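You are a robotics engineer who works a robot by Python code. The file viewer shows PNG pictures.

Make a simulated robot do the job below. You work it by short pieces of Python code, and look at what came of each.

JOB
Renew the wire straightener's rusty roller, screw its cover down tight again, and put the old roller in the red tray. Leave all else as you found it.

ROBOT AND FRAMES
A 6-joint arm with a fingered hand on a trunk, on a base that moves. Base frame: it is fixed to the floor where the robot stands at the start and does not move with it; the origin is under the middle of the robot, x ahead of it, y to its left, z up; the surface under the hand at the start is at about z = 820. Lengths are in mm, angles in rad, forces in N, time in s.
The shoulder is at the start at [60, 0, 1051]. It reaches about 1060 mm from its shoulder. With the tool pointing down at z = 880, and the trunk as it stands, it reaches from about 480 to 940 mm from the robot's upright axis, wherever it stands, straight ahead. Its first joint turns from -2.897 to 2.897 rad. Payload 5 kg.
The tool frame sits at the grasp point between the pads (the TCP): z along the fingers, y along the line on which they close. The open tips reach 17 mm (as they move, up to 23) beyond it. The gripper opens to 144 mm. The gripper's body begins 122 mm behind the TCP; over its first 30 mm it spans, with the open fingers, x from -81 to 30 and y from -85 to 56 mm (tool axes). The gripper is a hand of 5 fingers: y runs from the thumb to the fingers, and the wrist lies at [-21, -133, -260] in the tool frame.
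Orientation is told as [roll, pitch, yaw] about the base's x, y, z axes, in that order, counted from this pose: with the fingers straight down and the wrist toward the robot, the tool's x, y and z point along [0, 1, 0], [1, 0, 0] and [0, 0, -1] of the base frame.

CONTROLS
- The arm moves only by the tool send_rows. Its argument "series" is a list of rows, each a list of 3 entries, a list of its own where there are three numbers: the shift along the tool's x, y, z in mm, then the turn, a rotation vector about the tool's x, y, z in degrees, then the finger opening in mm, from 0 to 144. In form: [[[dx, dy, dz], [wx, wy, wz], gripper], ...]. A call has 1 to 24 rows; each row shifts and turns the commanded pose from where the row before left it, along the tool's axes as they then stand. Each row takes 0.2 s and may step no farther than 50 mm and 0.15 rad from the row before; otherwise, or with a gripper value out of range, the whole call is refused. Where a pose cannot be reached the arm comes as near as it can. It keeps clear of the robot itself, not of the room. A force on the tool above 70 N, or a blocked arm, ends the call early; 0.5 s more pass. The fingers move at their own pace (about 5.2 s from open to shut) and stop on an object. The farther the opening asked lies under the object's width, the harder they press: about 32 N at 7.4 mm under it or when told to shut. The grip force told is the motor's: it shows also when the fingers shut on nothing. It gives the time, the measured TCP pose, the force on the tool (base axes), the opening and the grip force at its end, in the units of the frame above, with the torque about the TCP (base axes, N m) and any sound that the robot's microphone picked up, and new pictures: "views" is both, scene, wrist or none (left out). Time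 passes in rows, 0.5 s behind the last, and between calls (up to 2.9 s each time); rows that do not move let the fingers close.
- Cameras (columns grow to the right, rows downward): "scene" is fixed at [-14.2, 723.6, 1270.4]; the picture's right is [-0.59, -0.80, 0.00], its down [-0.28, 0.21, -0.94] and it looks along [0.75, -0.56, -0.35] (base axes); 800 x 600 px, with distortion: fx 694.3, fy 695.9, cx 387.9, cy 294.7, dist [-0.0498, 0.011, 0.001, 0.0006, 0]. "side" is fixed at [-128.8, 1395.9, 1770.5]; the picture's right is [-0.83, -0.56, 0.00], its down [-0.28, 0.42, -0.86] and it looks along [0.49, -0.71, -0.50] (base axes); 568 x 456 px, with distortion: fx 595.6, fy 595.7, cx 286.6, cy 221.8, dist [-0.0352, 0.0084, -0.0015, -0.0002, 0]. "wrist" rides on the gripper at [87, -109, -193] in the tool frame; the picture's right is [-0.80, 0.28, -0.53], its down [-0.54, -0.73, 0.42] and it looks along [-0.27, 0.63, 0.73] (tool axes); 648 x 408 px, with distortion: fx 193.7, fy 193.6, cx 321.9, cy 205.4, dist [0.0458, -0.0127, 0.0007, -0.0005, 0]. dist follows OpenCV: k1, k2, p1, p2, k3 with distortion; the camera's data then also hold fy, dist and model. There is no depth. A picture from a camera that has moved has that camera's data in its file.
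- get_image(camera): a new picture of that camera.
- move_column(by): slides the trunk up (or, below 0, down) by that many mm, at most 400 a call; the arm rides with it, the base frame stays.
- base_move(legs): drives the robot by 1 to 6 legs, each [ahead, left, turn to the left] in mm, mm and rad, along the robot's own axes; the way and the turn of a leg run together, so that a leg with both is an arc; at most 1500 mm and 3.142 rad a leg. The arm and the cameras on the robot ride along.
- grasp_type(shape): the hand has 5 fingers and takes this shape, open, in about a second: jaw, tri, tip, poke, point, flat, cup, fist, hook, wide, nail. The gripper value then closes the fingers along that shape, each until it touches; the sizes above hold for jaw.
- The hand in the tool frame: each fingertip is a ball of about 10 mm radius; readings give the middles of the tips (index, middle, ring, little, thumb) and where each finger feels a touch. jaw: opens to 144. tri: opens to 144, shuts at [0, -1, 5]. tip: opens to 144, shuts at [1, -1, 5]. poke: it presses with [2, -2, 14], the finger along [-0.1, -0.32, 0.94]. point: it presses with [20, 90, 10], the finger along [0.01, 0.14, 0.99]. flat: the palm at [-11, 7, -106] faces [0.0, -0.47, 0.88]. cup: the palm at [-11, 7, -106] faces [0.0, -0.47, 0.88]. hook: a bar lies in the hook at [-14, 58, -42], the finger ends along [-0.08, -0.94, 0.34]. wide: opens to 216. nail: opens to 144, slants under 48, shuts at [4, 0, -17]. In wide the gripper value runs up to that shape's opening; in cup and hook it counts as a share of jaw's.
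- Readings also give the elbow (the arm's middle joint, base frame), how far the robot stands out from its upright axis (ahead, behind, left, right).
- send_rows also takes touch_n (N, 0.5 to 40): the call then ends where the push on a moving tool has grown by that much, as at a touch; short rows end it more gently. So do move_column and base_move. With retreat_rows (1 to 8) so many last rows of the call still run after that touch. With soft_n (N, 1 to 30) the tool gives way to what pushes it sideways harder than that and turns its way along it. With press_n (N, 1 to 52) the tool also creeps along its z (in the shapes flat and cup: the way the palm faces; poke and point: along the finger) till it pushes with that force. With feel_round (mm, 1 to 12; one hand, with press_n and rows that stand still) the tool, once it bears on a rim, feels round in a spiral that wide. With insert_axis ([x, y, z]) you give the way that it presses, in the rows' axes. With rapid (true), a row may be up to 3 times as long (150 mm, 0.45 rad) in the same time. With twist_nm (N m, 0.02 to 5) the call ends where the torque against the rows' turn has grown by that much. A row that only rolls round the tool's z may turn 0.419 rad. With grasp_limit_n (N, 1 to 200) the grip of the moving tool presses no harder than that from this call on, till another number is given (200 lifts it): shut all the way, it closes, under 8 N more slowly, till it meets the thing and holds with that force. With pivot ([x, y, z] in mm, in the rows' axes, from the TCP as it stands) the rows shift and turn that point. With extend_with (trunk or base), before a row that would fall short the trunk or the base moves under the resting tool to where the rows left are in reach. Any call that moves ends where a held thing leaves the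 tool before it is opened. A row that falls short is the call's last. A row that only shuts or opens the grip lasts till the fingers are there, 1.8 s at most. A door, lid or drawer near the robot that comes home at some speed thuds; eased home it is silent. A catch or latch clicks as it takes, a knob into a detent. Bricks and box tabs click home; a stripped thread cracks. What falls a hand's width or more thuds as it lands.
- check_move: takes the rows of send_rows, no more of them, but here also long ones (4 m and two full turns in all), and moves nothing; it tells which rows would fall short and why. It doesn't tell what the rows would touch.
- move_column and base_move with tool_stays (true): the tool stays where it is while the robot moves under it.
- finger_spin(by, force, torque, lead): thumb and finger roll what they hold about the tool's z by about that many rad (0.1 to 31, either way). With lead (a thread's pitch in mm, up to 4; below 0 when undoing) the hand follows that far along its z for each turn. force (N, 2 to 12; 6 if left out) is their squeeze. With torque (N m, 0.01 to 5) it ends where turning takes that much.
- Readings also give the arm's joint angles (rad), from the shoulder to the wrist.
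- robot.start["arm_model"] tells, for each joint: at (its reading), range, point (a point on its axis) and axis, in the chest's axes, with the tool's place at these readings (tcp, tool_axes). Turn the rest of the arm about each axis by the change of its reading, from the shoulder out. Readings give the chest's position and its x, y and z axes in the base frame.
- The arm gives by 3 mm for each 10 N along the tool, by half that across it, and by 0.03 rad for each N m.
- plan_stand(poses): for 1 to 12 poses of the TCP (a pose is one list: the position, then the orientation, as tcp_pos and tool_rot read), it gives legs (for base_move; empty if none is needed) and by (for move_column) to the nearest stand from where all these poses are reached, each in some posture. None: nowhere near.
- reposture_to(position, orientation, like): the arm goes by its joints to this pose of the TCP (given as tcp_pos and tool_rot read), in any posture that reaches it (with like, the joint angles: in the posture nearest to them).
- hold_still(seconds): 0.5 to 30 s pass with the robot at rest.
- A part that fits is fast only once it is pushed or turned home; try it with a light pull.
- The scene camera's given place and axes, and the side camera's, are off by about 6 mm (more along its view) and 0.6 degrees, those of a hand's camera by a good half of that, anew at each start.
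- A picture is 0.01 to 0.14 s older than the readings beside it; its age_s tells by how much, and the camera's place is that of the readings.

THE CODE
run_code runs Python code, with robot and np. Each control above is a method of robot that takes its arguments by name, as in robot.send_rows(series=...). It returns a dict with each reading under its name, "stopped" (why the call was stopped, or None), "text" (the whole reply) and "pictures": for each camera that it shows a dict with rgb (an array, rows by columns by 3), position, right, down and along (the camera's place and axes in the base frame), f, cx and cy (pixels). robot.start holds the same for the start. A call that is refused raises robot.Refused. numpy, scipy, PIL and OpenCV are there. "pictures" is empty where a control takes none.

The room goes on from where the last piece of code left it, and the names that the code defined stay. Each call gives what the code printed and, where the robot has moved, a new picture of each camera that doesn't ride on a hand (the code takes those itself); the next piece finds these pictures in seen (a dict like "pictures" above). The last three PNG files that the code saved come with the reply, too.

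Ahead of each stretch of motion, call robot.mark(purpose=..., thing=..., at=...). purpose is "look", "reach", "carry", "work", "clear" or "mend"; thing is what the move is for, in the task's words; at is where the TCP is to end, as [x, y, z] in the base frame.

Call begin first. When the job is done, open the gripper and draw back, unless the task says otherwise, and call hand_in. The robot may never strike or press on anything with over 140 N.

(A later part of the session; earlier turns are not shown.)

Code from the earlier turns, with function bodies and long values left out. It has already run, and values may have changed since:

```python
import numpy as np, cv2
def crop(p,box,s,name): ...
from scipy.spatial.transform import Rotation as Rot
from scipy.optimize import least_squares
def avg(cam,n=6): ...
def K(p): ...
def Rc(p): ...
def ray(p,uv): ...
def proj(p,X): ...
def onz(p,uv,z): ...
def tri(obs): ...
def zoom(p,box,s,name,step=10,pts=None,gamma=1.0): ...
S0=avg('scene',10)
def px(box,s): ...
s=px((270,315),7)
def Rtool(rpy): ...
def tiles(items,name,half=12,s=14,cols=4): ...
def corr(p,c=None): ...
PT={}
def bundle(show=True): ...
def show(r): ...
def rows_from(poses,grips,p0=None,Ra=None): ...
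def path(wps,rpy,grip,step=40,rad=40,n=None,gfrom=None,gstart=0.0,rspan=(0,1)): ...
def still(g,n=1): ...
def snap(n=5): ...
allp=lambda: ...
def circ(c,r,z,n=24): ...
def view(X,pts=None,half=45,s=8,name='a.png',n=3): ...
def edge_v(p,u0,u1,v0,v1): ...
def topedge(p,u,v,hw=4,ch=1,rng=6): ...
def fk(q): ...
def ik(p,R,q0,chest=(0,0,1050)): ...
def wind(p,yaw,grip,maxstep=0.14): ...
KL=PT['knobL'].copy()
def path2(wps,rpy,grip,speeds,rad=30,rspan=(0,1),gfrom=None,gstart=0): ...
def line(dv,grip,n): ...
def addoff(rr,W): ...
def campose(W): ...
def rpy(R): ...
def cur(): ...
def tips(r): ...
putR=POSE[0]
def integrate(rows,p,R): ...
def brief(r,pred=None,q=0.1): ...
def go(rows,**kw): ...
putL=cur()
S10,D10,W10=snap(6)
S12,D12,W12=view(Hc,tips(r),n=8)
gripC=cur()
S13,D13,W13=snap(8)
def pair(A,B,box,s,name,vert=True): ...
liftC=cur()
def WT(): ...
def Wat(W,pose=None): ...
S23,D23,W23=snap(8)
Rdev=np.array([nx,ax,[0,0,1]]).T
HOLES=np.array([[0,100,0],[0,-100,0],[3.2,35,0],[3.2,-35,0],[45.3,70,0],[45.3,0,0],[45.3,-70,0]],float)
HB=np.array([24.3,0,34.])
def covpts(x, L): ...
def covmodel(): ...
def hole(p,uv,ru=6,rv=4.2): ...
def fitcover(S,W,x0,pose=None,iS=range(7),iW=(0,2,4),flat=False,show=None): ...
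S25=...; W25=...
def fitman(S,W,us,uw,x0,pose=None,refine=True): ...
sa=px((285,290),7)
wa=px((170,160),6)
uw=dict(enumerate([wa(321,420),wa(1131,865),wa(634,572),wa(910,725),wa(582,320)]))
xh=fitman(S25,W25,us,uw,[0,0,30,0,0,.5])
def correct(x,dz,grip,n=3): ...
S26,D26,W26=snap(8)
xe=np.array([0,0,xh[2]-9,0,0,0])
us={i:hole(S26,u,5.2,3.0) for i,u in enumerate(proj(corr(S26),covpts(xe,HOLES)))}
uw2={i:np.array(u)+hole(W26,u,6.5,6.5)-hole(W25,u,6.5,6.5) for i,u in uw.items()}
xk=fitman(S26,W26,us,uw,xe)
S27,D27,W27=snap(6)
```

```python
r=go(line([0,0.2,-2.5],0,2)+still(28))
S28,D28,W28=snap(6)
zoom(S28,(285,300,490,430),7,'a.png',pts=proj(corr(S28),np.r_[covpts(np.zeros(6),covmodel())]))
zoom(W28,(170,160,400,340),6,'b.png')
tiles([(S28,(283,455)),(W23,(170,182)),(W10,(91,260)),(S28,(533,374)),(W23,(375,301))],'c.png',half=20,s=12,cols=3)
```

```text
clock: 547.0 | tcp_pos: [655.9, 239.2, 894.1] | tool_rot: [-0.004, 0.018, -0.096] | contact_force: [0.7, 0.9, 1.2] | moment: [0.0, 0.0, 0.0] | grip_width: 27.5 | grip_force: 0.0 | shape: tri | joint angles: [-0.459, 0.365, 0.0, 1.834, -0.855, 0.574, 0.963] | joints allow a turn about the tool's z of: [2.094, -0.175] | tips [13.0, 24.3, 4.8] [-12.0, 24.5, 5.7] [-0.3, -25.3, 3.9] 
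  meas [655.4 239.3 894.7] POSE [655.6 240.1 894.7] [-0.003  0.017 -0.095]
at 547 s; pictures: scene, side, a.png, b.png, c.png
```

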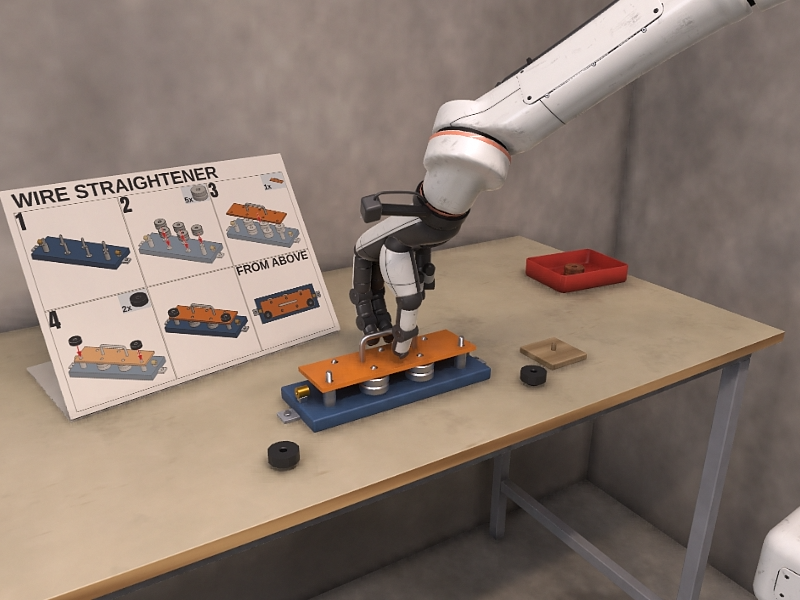

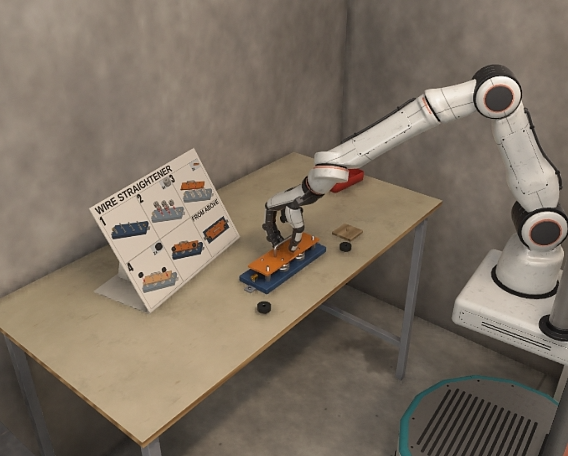

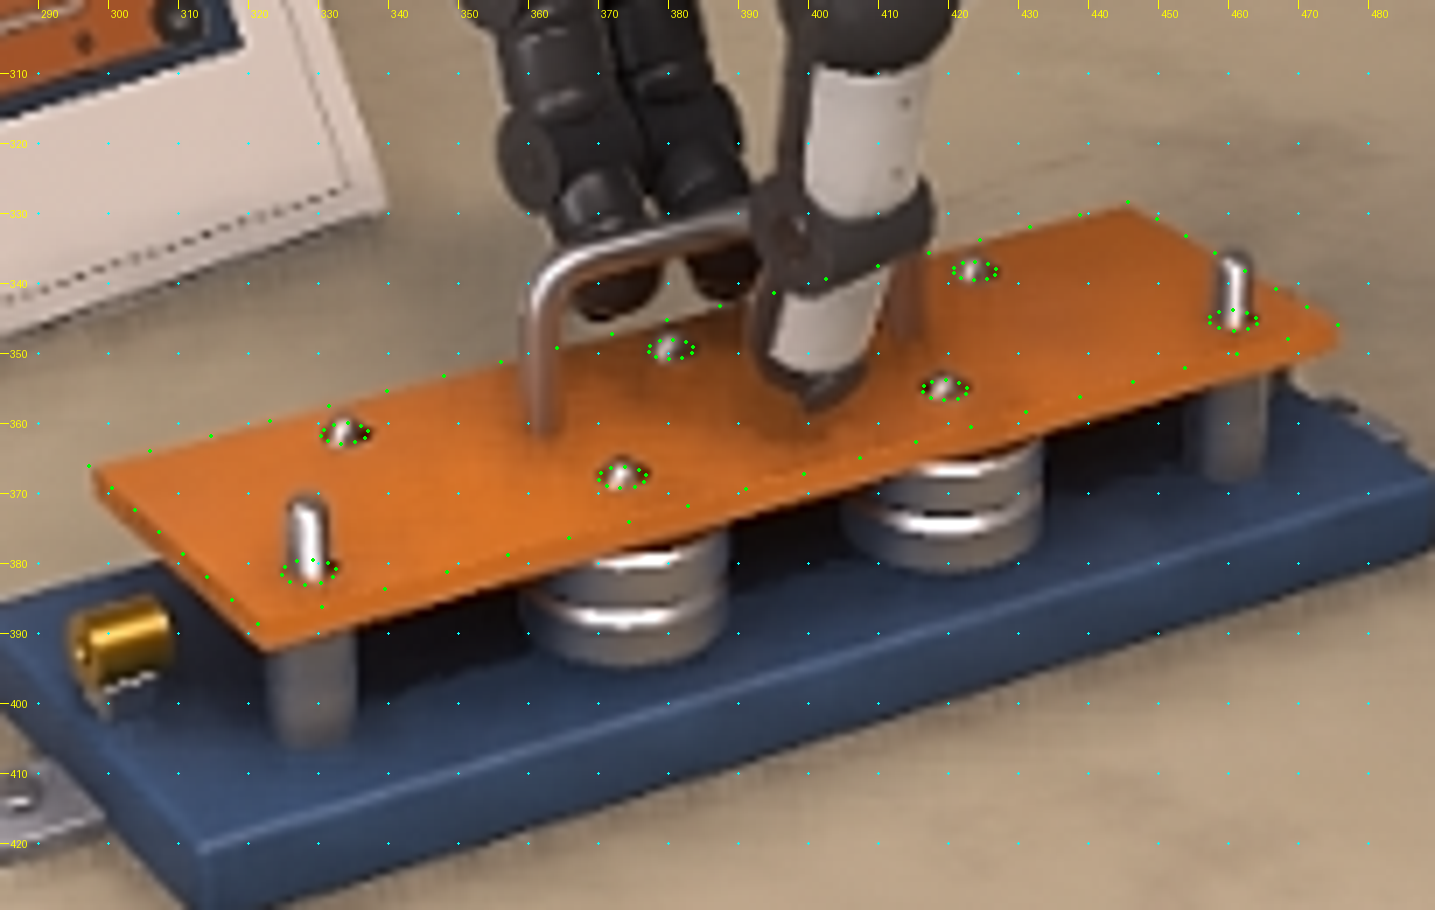

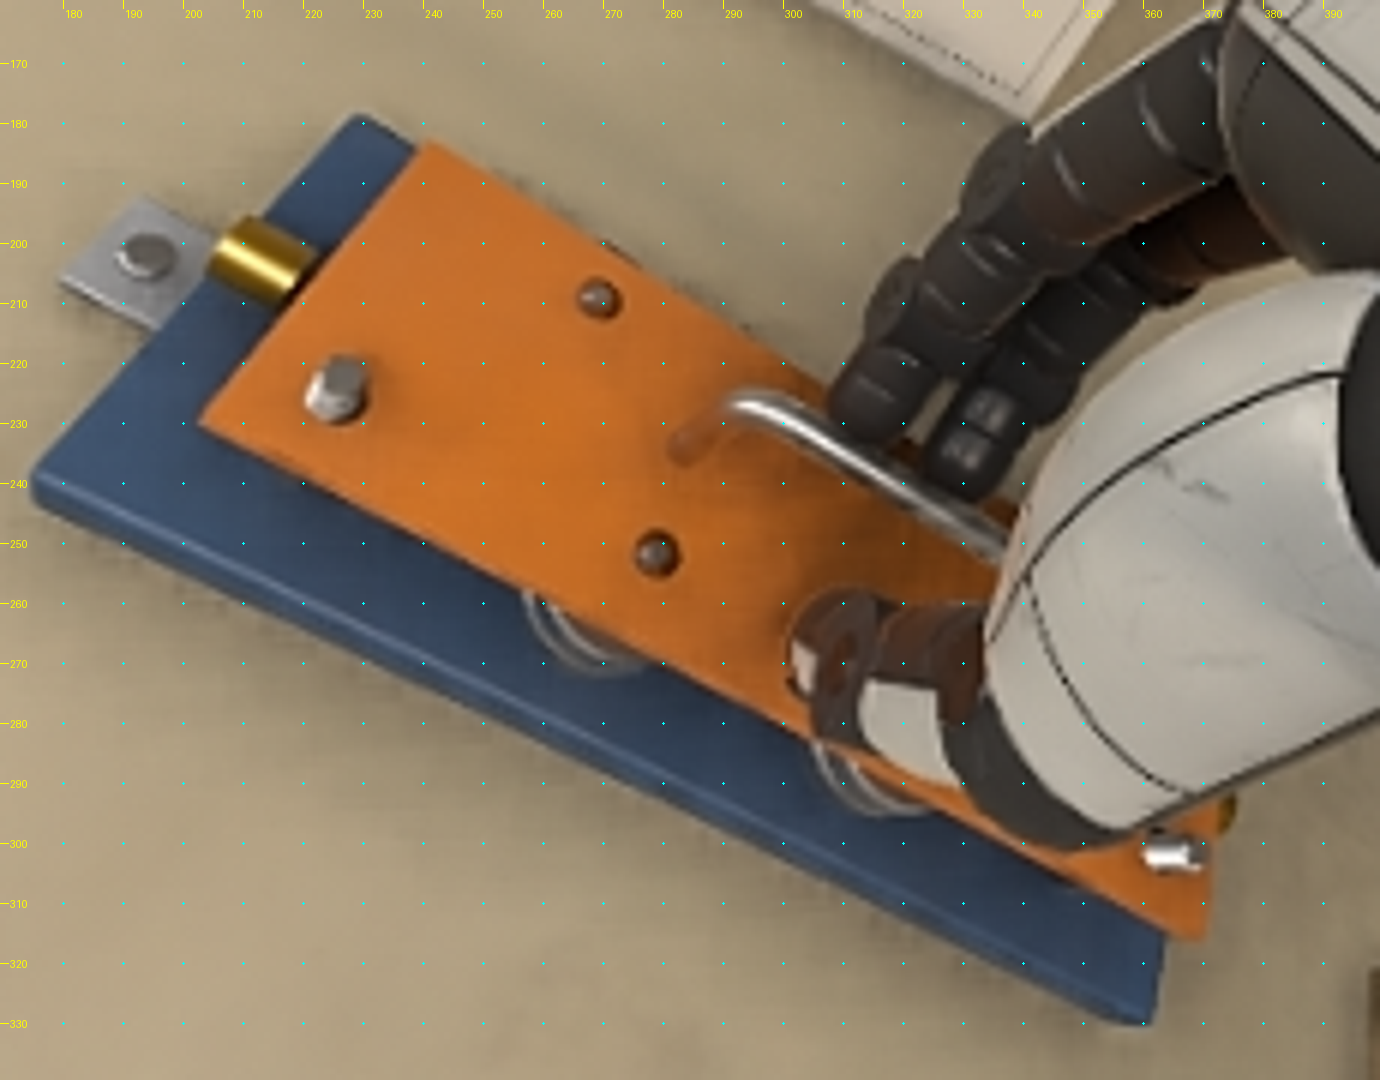

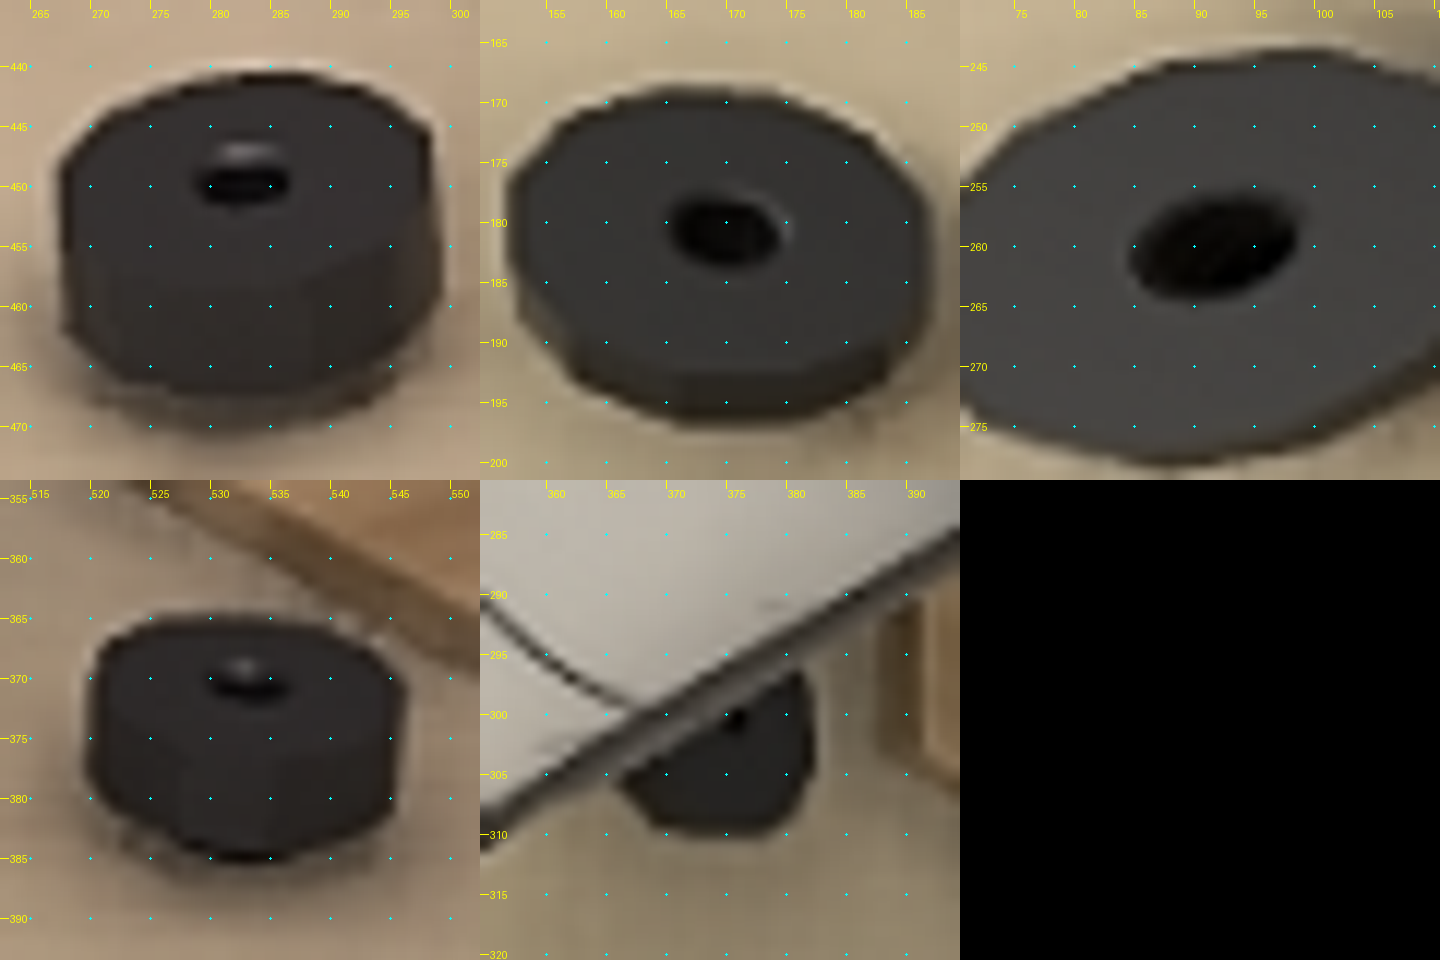

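```python
kl,e=tri([(corr(S28),(282.7,449.0)),(corr(W23),(170.2,180.6)),(corr(W10),(91.8,259.8))]);print(kl,e,putL[0])
print(onz(corr(S28),(282.7,449.0),839),onz(corr(S28),(533.2,370.2),839),putR[0])
robot.mark(purpose='reach',thing='left cover knob',at=kl.round(0).tolist())
p0,_=cur()
r=go(path2([p0+[0,0,58],[kl[0]+4,kl[1]-12,940],[kl[0],kl[1],895]],[0,0,-0.1],50,(8,35,10),rad=[20,30],gfrom=28,gstart=.15))
r=brief(robot.grasp_type(shape='tip'),cur(),0.02)
S29,D29,W29=snap(5)
tiles([(S29,(283,452),proj(corr(S29),np.r_[circ(kl,17.3,kl[2]),[kl]])),(W29,proj(Wat(W29),kl)[0],proj(Wat(W29),np.r_[circ(kl,17.3,kl[2]),[kl]]))],'a.png',half=22,s=16,cols=2)
```

```text
[583.55103598 435.22508693 839.25631426] [array([0.6, 0. ]), array([-0.3,  0.3]), array([-0. , -0.8])] [584.58448043 435.75288882 840.44536006]
[584.28380987 435.57504746 839.        ] [554.1475928   70.45720095 839.        ] [554.78311408  70.25309247 839.16829979]
clock: 550.2 | tcp_pos: [583.8, 433.7, 895.0] | tool_rot: [-0.002, 0.002, -0.097] | contact_force: [-0.4, 0.3, -0.4] | moment: [0.0, 0.04, -0.03] | grip_width: 47.6 | grip_force: 0.0 | shape: tri | joint angles: [-0.829, 0.51, 0.0, 1.616, -1.009, 0.881, 1.208] | joints allow a turn about the tool's z of: [1.396, -0.524] | tips [13.2, 34.3, 5.8] [-11.9, 35.3, 5.3] [-0.6, -36.0, 4.6] 
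  meas [583.8 434.5 895.7] POSE [583.7 434.9 895.4] [-0.001  0.001 -0.099]
clock: 551.1 | tcp_pos: [583.8, 433.7, 895.0] | tool_rot: [-0.003, 0.001, -0.1] | contact_force: [-0.1, -0.2, 0.8] | moment: [0.01, -0.01, 0.01] | grip_width: 131.5 | grip_force: 0.1 | shape: tip | joint angles: [-0.829, 0.51, 0.0, 1.616, -1.009, 0.881, 1.208] | tips [1.7, 81.7, 4.2] [-14.4, -5.1, -61.4] [-0.6, -81.7, 2.4] 
  meas [583.8 434.5 895.7] POSE [583.7 434.7 895.5] [-0.002  0.002 -0.099]
at 558 s; pictures: scene, side, a.png
```

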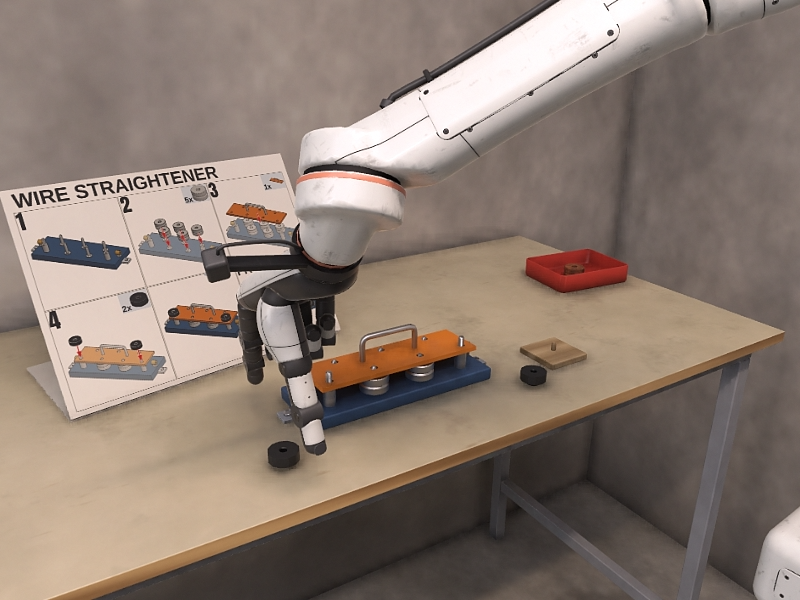

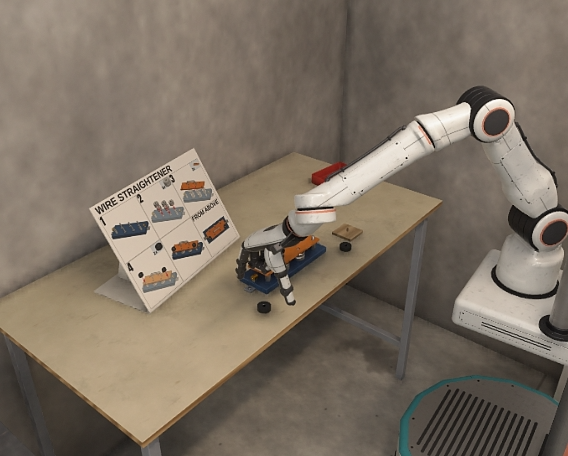

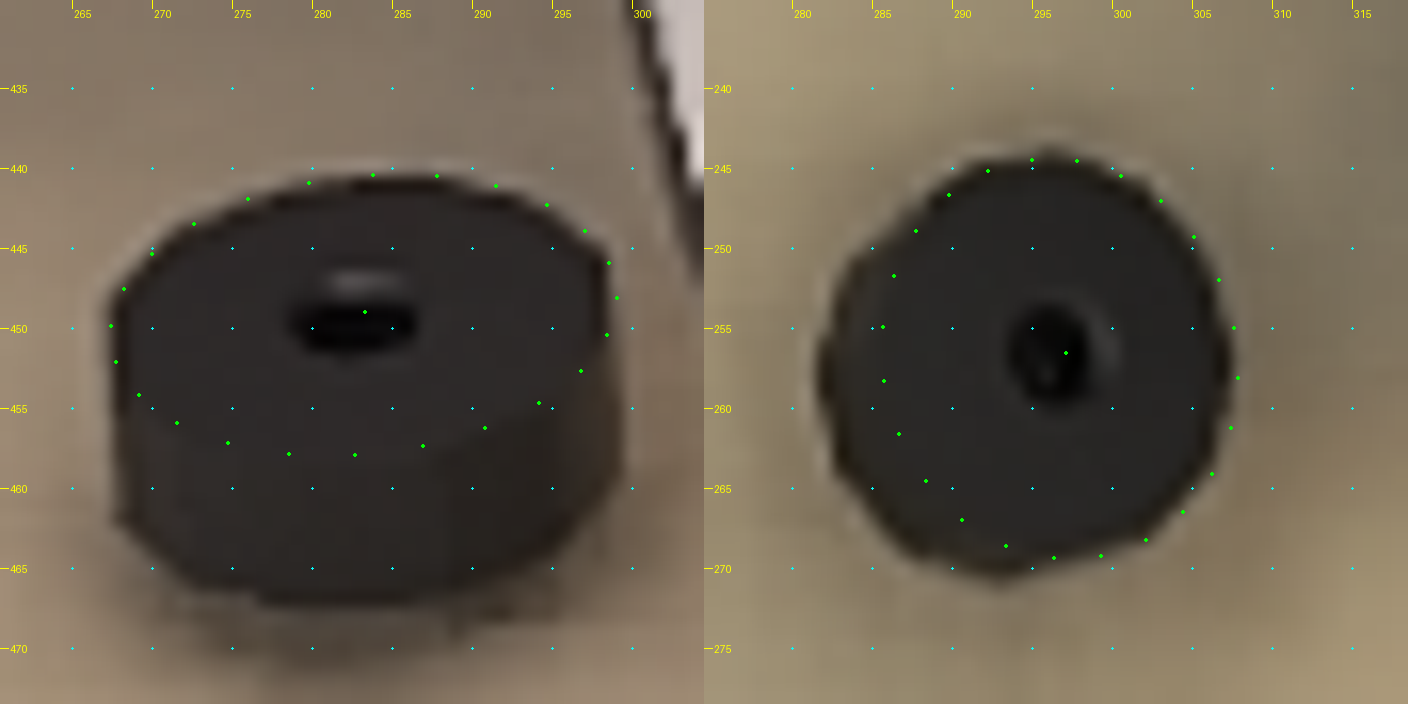

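```python
r=go(path2([[584.2,435.4,840.2]],[0,0,-0.1],46,(4,6,3)),grasp_limit_n=8)
if np.linalg.norm(r['contact_force'])<4:
    r=go(still(15,2),grasp_limit_n=8)
    S30,D30,W30=snap(5); zg=cur()[0][2]
    robot.mark(purpose='carry',thing='left cover knob',at=[640,341,894])
    p0,_=cur()
    r=go(path2([p0+[0,0,82],[KL[0],KL[1],925],[KL[0]+.3,KL[1],907.5]],[0,0,-0.1],15,(6,28,3),rad=[35,15]))
    S31,D31,W31=snap(8)
    zt=cur()[0][2]-(zg-839)
    pts=np.r_[circ(KL,17.3,zt),[[KL[0],KL[1],z] for z in (zt,884,869.8)]]
    tiles([(S31,proj(corr(S31),KL+[0,0,5])[0],proj(corr(S31),pts)),(W31,(314,246),proj(Wat(W31),np.r_[pts,[PT['pinFL']]])),(W30,(314,246))],'a.png',half=27,s=11,cols=3)
```

```text
clock: 562.8 | tcp_pos: [584.0, 436.8, 840.3] | tool_rot: [0.004, -0.003, -0.098] | contact_force: [-1.0, -0.8, -0.3] | moment: [-0.02, -0.02, -0.01] | grip_width: 46.0 | grip_force: 0.0 | shape: tip | joint angles: [-0.831, 0.588, 0.0, 1.648, -1.079, 0.787, 1.365] | joints allow a turn about the tool's z of: [1.396, -0.524] | tips [-0.6, 31.9, 5.5] [-12.9, -5.1, -68.7] [0.1, -33.8, 4.1] 
  meas [583.7 435.8 840.2] POSE [584.  435.5 840.2] [ 0.001 -0.001 -0.099]
clock: 564.3 | tcp_pos: [584.0, 436.9, 840.2] | tool_rot: [0.004, -0.003, -0.098] | contact_force: [0.0, 0.6, 0.4] | mean force: [0.2, -0.03, 0.14] | moment: [-0.01, 0.0, 0.02] | grip_width: 30.3 | grip_force: 7.3 | shape: tip | touch: [[-2.3, 16.1, 6.2], -, -, -, [2.4, -19.1, 4.1]] | joint angles: [-0.831, 0.588, 0.0, 1.648, -1.08, 0.787, 1.365] | joints allow a turn about the tool's z of: [1.396, -0.524] | tips [-0.5, 23.4, 6.3] [-11.9, -6.5, -77.9] [-0.9, -28.5, 3.7] 
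  meas [583.7 435.9 840.2] POSE [583.9 435.6 840.2] [ 0.002 -0.001 -0.099]
clock: 567.0 | tcp_pos: [641.6, 340.7, 908.6] | tool_rot: [0.001, -0.005, -0.104] | contact_force: [0.4, 0.0, -0.3] | moment: [0.03, -0.03, -0.02] | grip_width: 30.3 | grip_force: 8.4 | shape: tip | touch: [[-1.5, 15.8, 6.5], -, -, -, [1.4, -19.3, 3.7]] | joint angles: [-0.641, 0.442, 0.0, 1.691, -0.949, 0.745, 1.089] | joints allow a turn about the tool's z of: [1.571, -0.349] | tips [-0.5, 23.4, 6.3] [-12.0, -4.2, -83.7] [-0.9, -28.5, 3.7] 
  meas [641.7 340.5 908.4] POSE [640.9 340.8 907.9] [ 0.    -0.002 -0.102]
at 567 s; pictures: scene, side, a.png
```

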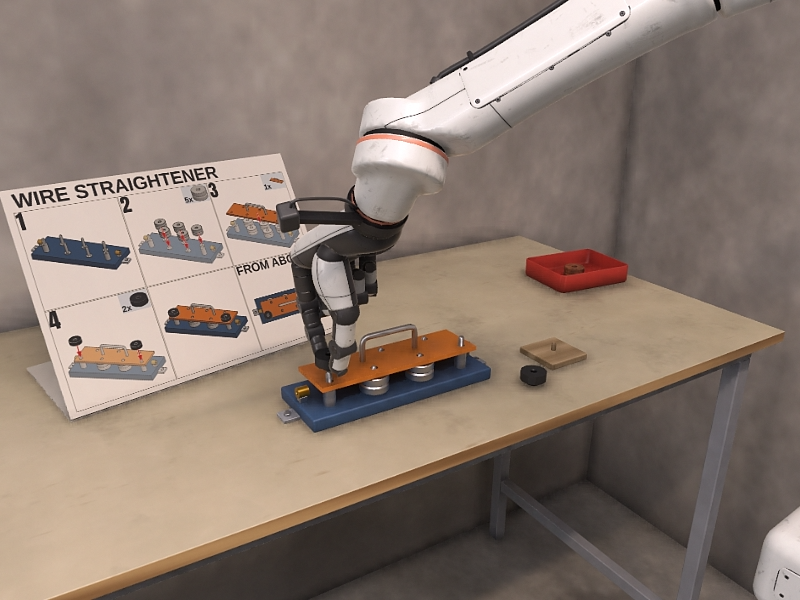

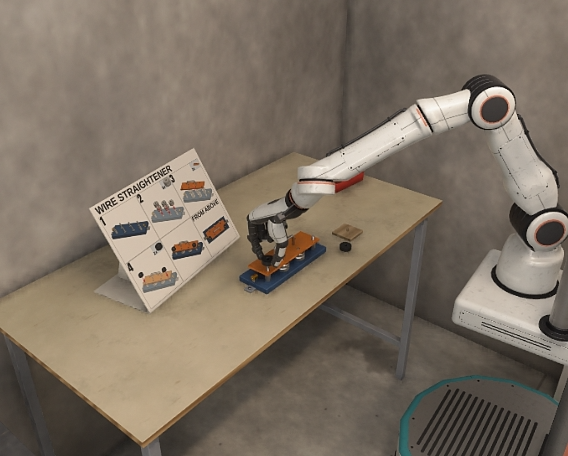

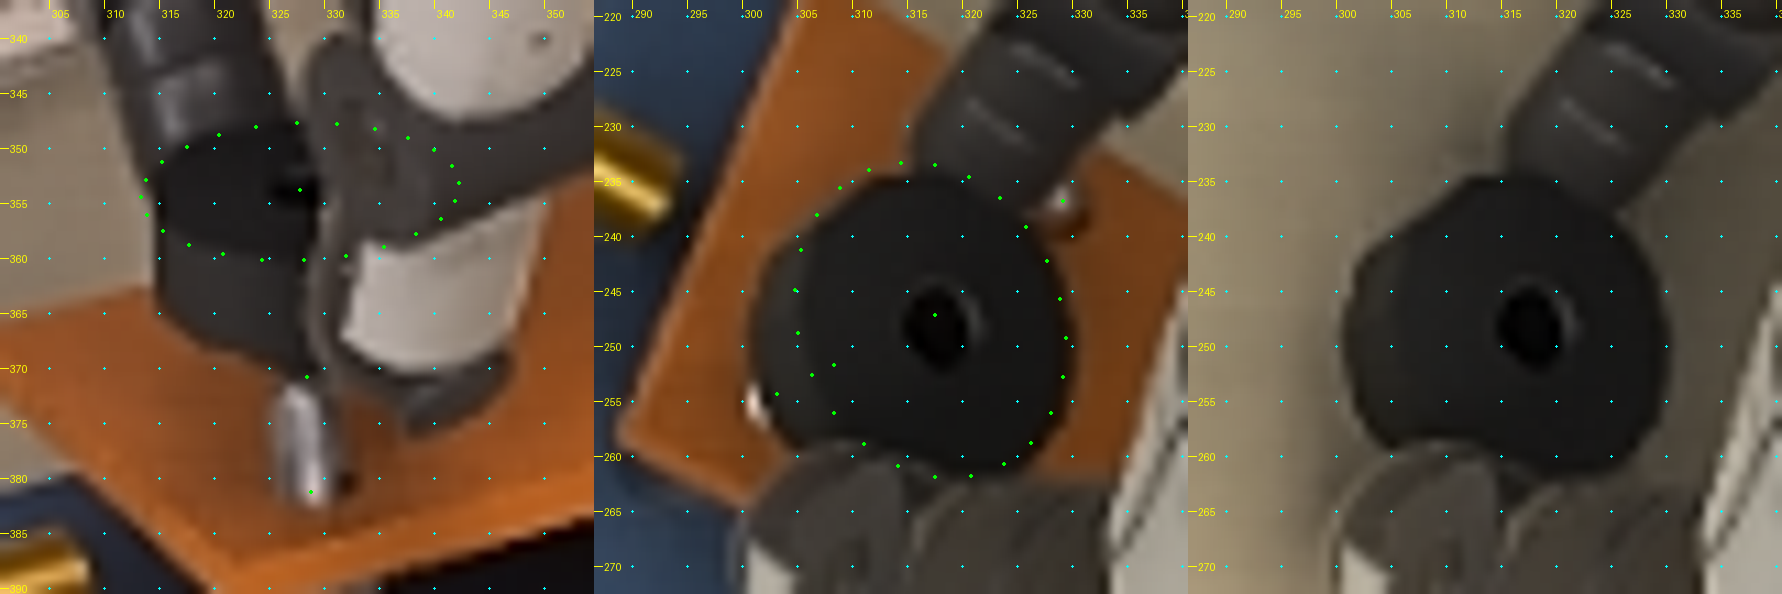

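```python
r=go(line([0.5,0.9,-2],15,1)+line([0,0,-15],15,10),touch_n=3.5)
S32,D32,W32=snap(6)
zt=893
pts=np.r_[circ(KL,17.3,zt),[[KL[0],KL[1],z] for z in (zt,869.8)]]
tiles([(S32,proj(corr(S32),KL)[0],proj(corr(S32),pts)),(W32,(314,246),proj(Wat(W32),np.r_[pts,[PT['pinFL']]]))],'a.png',half=27,s=13,cols=2)
```

```text
clock: 569.7 | tcp_pos: [640.5, 341.3, 893.7] | tool_rot: [0.002, -0.005, -0.104] | contact_force: [1.3, 2.2, -1.0] | moment: [0.01, 0.02, 0.01] | grip_width: 30.1 | grip_force: 7.9 | shape: tip | touch: [[-0.7, 17.7, 5.9], -, -, -, [2.2, -18.2, 3.9]] | joint angles: [-0.642, 0.459, 0.0, 1.703, -0.97, 0.719, 1.131] | joints allow a turn about the tool's z of: [1.571, -0.349] | stopped in row 11: the force on the tool changed by as much as was asked; the commanded pose now lies on the row's line, as far along as the tool got | tips [-0.5, 23.4, 6.3] [-12.0, -4.2, -83.7] [0.3, -26.7, 3.7] 
  meas [640.2 341.  893.9] POSE [640.2 341.  893.9] [ 0.001 -0.004 -0.104]
at 570 s; pictures: scene, side, a.png
```

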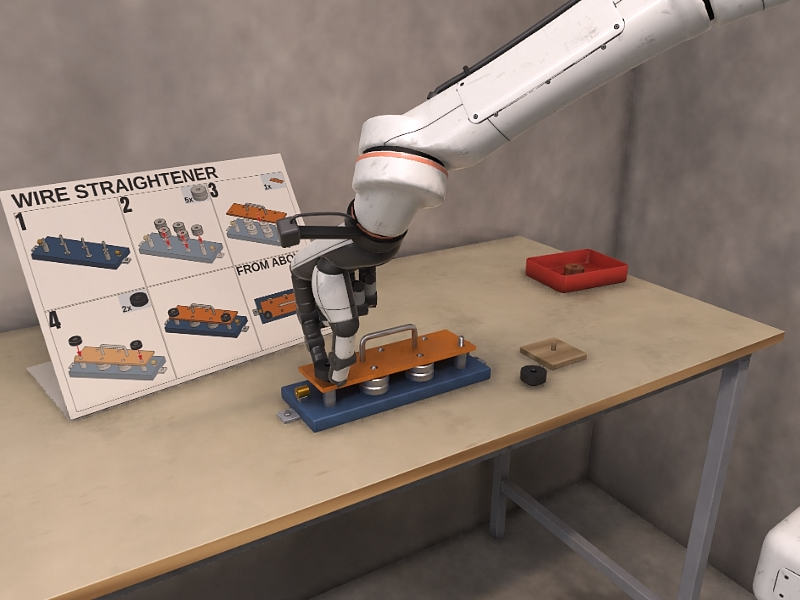

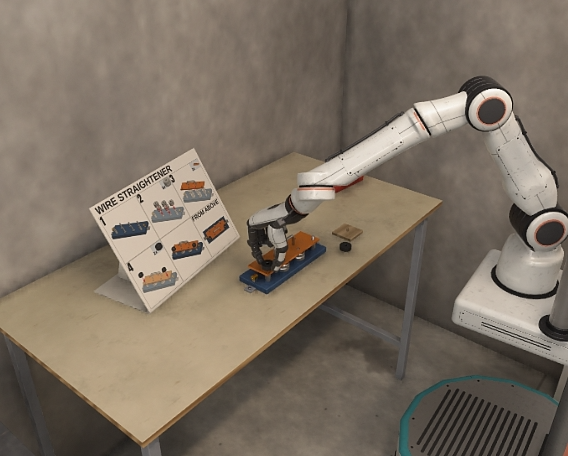

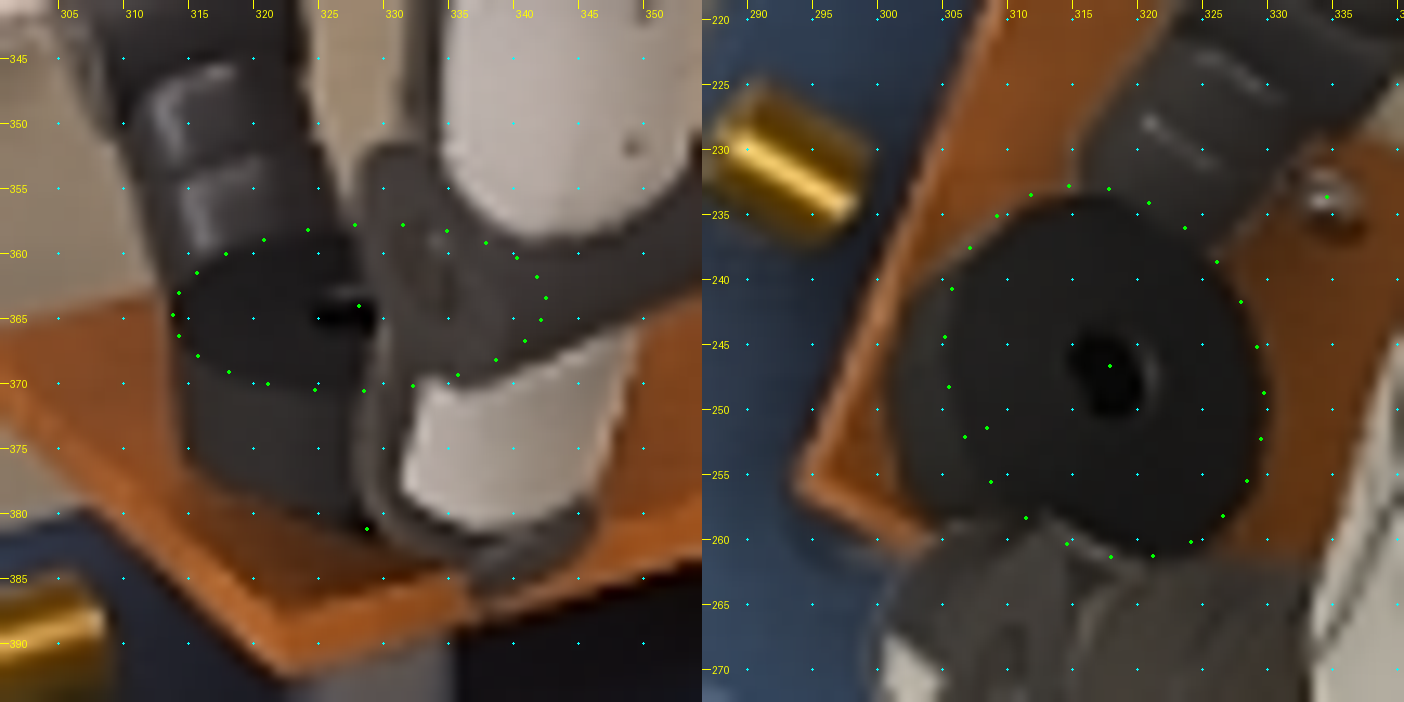

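```python
robot.mark(purpose='work',thing='left cover knob (screw down)',at=[640,341,889])
def turnrows(p,yaw,grip,maxstep=0.14,ramp=2):
    p0,Ra=cur(); Rb=Rtool([0,0,yaw]); rv=Rot.from_matrix(Ra.T@Rb).as_rotvec(); ang=np.linalg.norm(rv)
    n=2
    while True:
        t=np.arange(n)+.5; v=np.minimum(1,np.minimum(t,n-t)/ramp)
        if ang*v.max()/v.sum()<=maxstep or n>=22: break
        n+=1
    u=np.cumsum(v)/v.sum()
    return rows_from([(p0+(np.array(p)-p0)*x,Ra@Rot.from_rotvec(rv*x).as_matrix()) for x in u],[grip]*n)
rows=turnrows([KL[0],KL[1]-.3,892.6],-1.5,15); print(len(rows))
r=go(rows,twist_nm=0.15,grasp_limit_n=8)
S33,D33,W33=snap(6)
tiles([(S33,proj(corr(S33),KL)[0],proj(corr(S33),pts)),(W33,(314,246),proj(Wat(W33),np.r_[pts,[PT['pinFL']]]))],'a.png',half=45,s=8,cols=2)
print(topedge(S0,326,361,hw=2,ch=0,rng=4),topedge(S33,326,358,hw=2,ch=0,rng=4))
```

```text
12
clock: 572.4 | tcp_pos: [641.2, 340.8, 894.4] | tool_rot: [0.001, -0.001, -1.499] | contact_force: [1.1, -1.7, -0.1] | moment: [-0.03, -0.01, 0.02] | grip_width: 30.0 | grip_force: 8.2 | shape: tip | touch: [[-1.2, 16.8, 5.9], -, -, -, [1.0, -18.2, 4.0]] | joint angles: [-0.71, 0.972, 0.0, 0.846, -1.248, 2.131, 1.501] | joints allow a turn about the tool's z of: [0.175, -1.745] | tips [-0.2, 25.8, 5.9] [-12.0, -4.2, -83.7] [0.6, -27.7, 3.5] 
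  meas [641.1 341.2 893.6] POSE [640.5 341.  893.1] [ 1.000e-03 -0.000e+00 -1.499e+00]
361.66797556719024 358.3595041322314
at 572 s; pictures: scene, side, a.png
```

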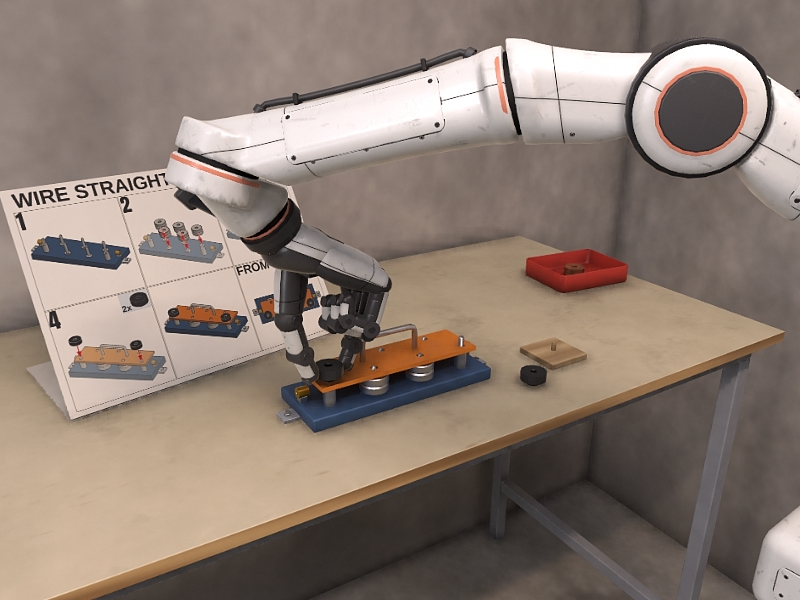

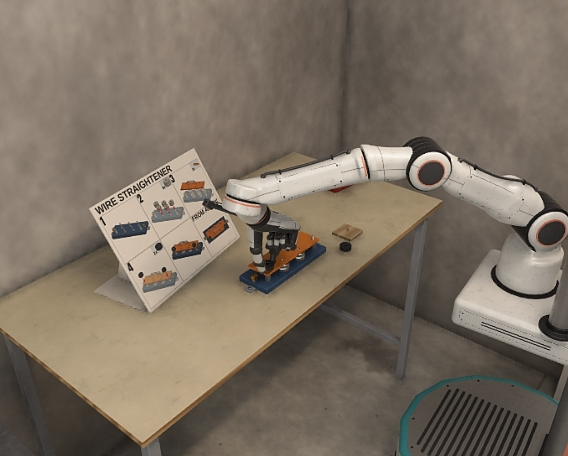

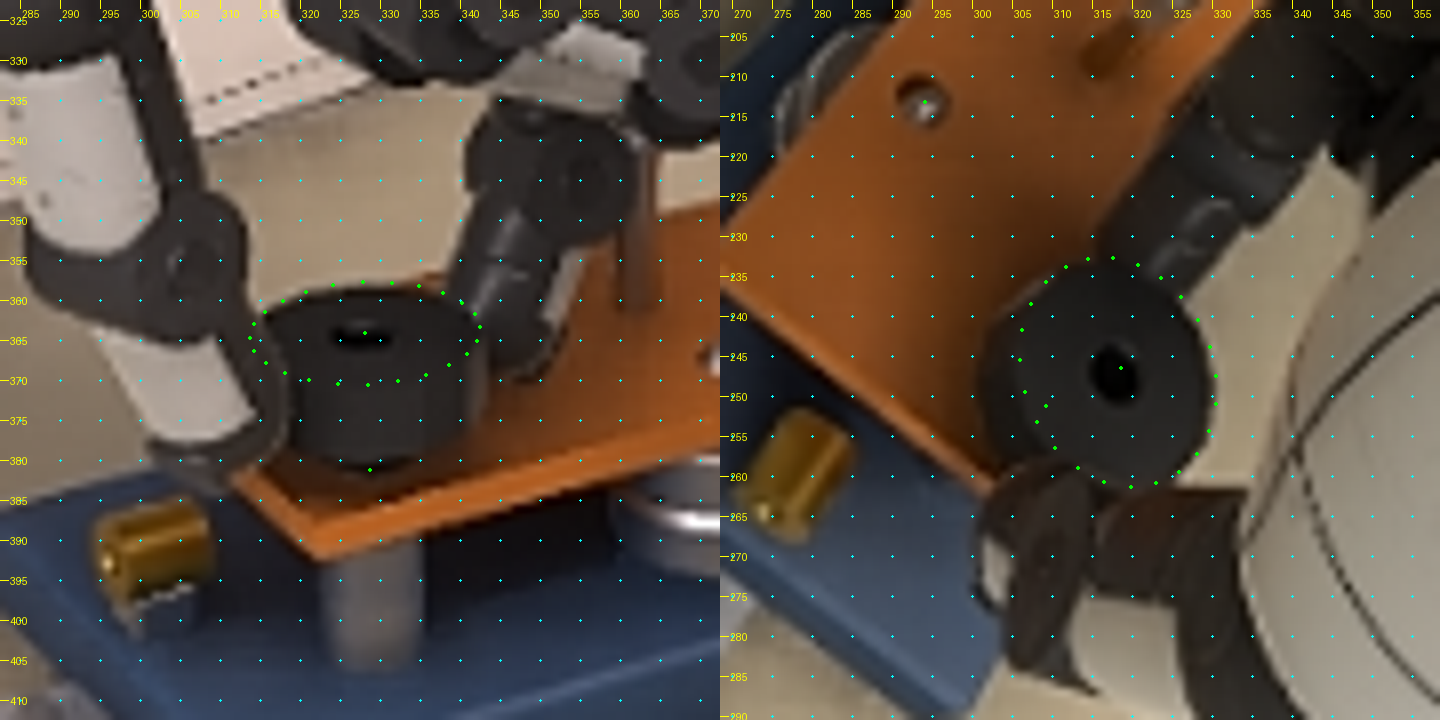

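```python
import io,contextlib
def quiet(f,*a,**k):
    with contextlib.redirect_stdout(io.StringIO()): return f(*a,**k)
def rollrows(yaw,grip,maxstep=0.24,ramp=2):
    ang=rpy(cur()[1])[2]-yaw; n=2
    while True:
        t=np.arange(n)+.5; v=np.minimum(1,np.minimum(t,n-t)/ramp)
        if abs(ang)*v.max()/v.sum()<=maxstep: break
        n+=1
    return [[[0,0,0],[0,0,float(np.degrees(ang*x/v.sum()))],float(grip)] for x in v]
def heightL():
    p=avg('scene',3); a=p['rgb'][354:366,324:329,0].astype(float).mean(1); th=(a[:2].mean()+35)/2; i=np.argmax(a<th)
    return (361.67-(354+i-1+(a[i-1]-th)/(a[i-1]-a[i])))/0.745
def stroke(Kn,y0,y1,h,tw=0.12,force=8):
    ra=quiet(go,still(43)+rollrows(y0,43)+still(15),grasp_limit_n=force)
    if ra['stopped']: print('wind stopped',ra['text']); return ra
    z=888.9+max(0,h-(y0-y1)/6.283*1.25)
    r=quiet(go,turnrows([Kn[0],Kn[1],z],y1,15),twist_nm=tw)
    print('t',r['clock'],'gripF',ra['contact_force'],ra['grip_width'],ra['grip_force'],'| end',cur()[0].round(1),rpy(cur()[1]).round(3),'F',r['contact_force'],'M',r['moment'],r['grip_width'],r['stopped'],[l for l in r['text'].split('\n') if 'sound' in l])
    return r
h=heightL();print(h)
totL=1.4
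for i in range(4):
    r=stroke(KL,0.2,-1.5,h); totL+=0.2-r['tool_rot'][2]
    h=heightL(); print('   h',round(h,2),'tot',round(totL,1))
    if r['stopped'] or not -1<h<6: break
```

```text
4.434927004774102
t 580.6 gripF [-0.3, 0.5, 0.5] 31.9 7.9 | end [640.  341.5 892.9] [ 0.  -0.  -1.5] F [3.2, -0.7, -0.3] M [0.0, 0.01, 0.05] 30.1 None []
   h 4.19 tot 3.1
t 588.4 gripF [0.7, 0.6, -0.6] 30.3 7.9 | end [640.3 341.2 892.6] [-0.000e+00  1.000e-03 -1.499e+00] F [2.0, 0.6, 0.1] M [0.03, 0.06, 0.01] 28.7 None []
   h 3.89 tot 4.8
t 596.8 gripF [0.1, 0.1, -0.7] 32.3 8.8 | end [640.1 341.2 892.9] [-0.000e+00  1.000e-03 -1.498e+00] F [-0.1, 1.3, -2.0] M [0.03, -0.03, 0.02] 28.9 None []
   h 3.7 tot 6.5
t 605.4 gripF [1.3, -0.8, -0.3] 32.1 8.1 | end [639.9 341.3 892.5] [-1.0e-03  0.0e+00 -1.5e+00] F [2.5, 0.6, 1.9] M [0.01, 0.02, 0.04] 32.2 None []
   h 3.45 tot 8.2
at 605 s; pictures: scene, side
```

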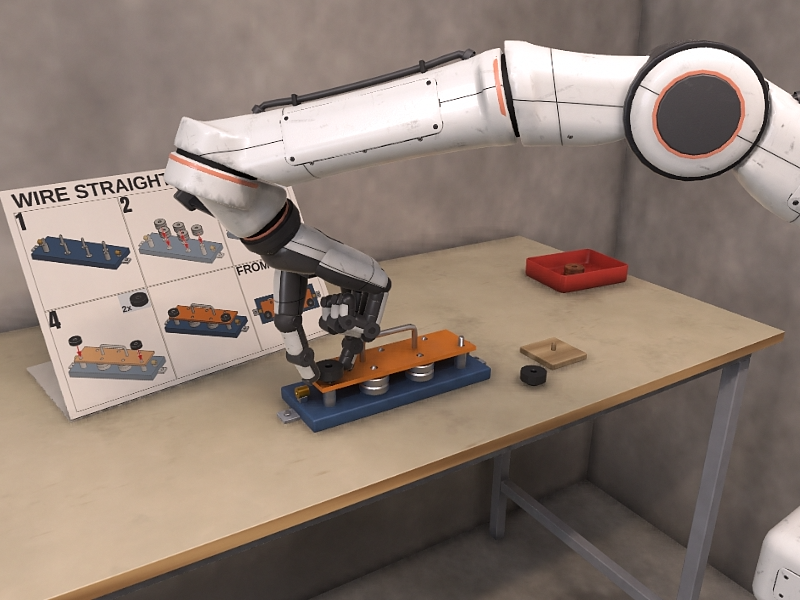

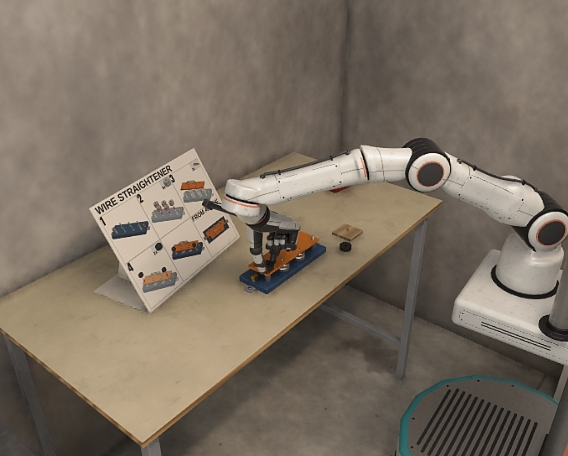

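```python
def stroke(Kn,y0,y1,h,tw=0.12,force=8,op=45):
    ra=quiet(go,still(op)+rollrows(y0,op,0.19)+still(15),grasp_limit_n=force)
    if ra['stopped']: print('wind stopped',ra['text']); return ra
    z=888.7+max(0,h-(y0-y1)/6.283*1.25)
    r=quiet(go,turnrows([Kn[0],Kn[1],z],y1,15),twist_nm=tw)
    print('t',r['clock'],'gripF',ra['contact_force'],ra['grip_width'],ra['grip_force'],'| end',cur()[0].round(1),rpy(cur()[1]).round(3),'F',r['contact_force'],'M',r['moment'],r['grip_width'],r['stopped'],[l for l in r['text'].split('\n') if 'sound' in l or 'heard' in l])
    return r
np.set_printoptions(suppress=True)
for i in range(12):
    r=stroke(KL,0.25,-1.5,h); totL+=0.25-r['tool_rot'][2]
    h0=h;h=heightL(); print('   h',round(h,2),'tot',round(totL,1))
    if r['stopped'] or not 0.05<h<6 or h0-h<0.05: break
S34,D34,W34=view(KL,[KL])
```

```text
t 613.9 gripF [2.1, -0.1, 0.6] 32.8 7.7 | end [639.9 341.3 891.8] [-0.     0.001 -1.5  ] F [-0.1, -3.0, 1.7] M [0.03, 0.04, 0.06] 32.2 None []
   h 3.07 tot 9.9
t 622.3 gripF [1.6, 0.2, -1.2] 30.3 7.5 | end [640.1 341.2 891.3] [ 0.001 -0.    -1.499] F [2.0, -2.1, 2.1] M [-0.01, 0.03, 0.0] 30.2 None []
   h 2.83 tot 11.7
t 630.8 gripF [2.7, 0.5, 1.0] 29.4 8.0 | end [639.8 341.3 891.4] [-0.002 -0.    -1.5  ] F [0.5, -1.5, -0.7] M [-0.05, -0.03, 0.03] 30.2 None []
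   h 2.72 tot 13.4
t 639.6 gripF [2.6, 1.9, 0.2] 32.7 8.0 | end [640.  341.2 890.9] [ 0.001  0.001 -1.5  ] F [-0.3, -2.5, 0.4] M [-0.02, 0.0, 0.05] 33.6 None []
   h 2.52 tot 15.2
t 648.0 gripF [2.9, 0.1, 0.6] 31.6 7.7 | end [639.7 341.2 890.9] [ 0.001  0.    -1.5  ] F [1.4, -3.1, 0.3] M [-0.04, -0.02, 0.02] 31.2 None []
   h 1.92 tot 16.9
t 656.5 gripF [1.0, -1.2, 0.7] 31.9 7.9 | end [639.8 341.2 890.4] [-0.002 -0.    -1.5  ] F [-0.1, -1.7, -1.2] M [-0.03, 0.01, 0.05] 30.9 None []
   h 1.8 tot 18.7
t 665.6 gripF [0.2, -1.9, 1.7] 32.7 8.2 | end [639.8 341.4 890.3] [ 0.001  0.    -1.499] F [2.2, 0.8, 2.5] M [-0.02, -0.03, 0.02] 32.2 None []
   h 1.67 tot 20.4
t 674.0 gripF [2.9, -0.3, -0.4] 32.2 8.3 | end [640.  341.2 889.8] [-0.001  0.    -1.499] F [-0.1, -2.4, 0.2] M [0.04, -0.01, 0.03] 32.7 None []
   h 1.16 tot 22.2
t 682.5 gripF [2.6, -0.7, -0.5] 31.5 8.2 | end [640.  341.3 889.4] [-0.001  0.001 -1.499] F [0.5, -2.1, 0.5] M [-0.01, -0.03, 0.04] 31.3 None []
   h 0.63 tot 23.9
t 691.0 gripF [1.5, 1.5, 0.9] 32.7 7.2 | end [640.1 341.1 889.1] [ 0.     0.001 -1.499] F [2.0, -0.1, 0.2] M [0.0, 0.0, 0.01] 32.5 None []
   h 0.46 tot 25.7
t 700.3 gripF [2.0, 0.5, 0.5] 32.3 8.3 | end [636.8 341.6 889.6] [-0.005 -0.003 -1.402] F [-3.3, -1.6, 0.9] M [0.0, 0.0, 0.15] 32.5 stopped in row 14: the torque grew by the amount asked; the commanded pose is now the measured one []
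   h 0.32 tot 27.3
at 700 s; pictures: scene, side, a.png
```

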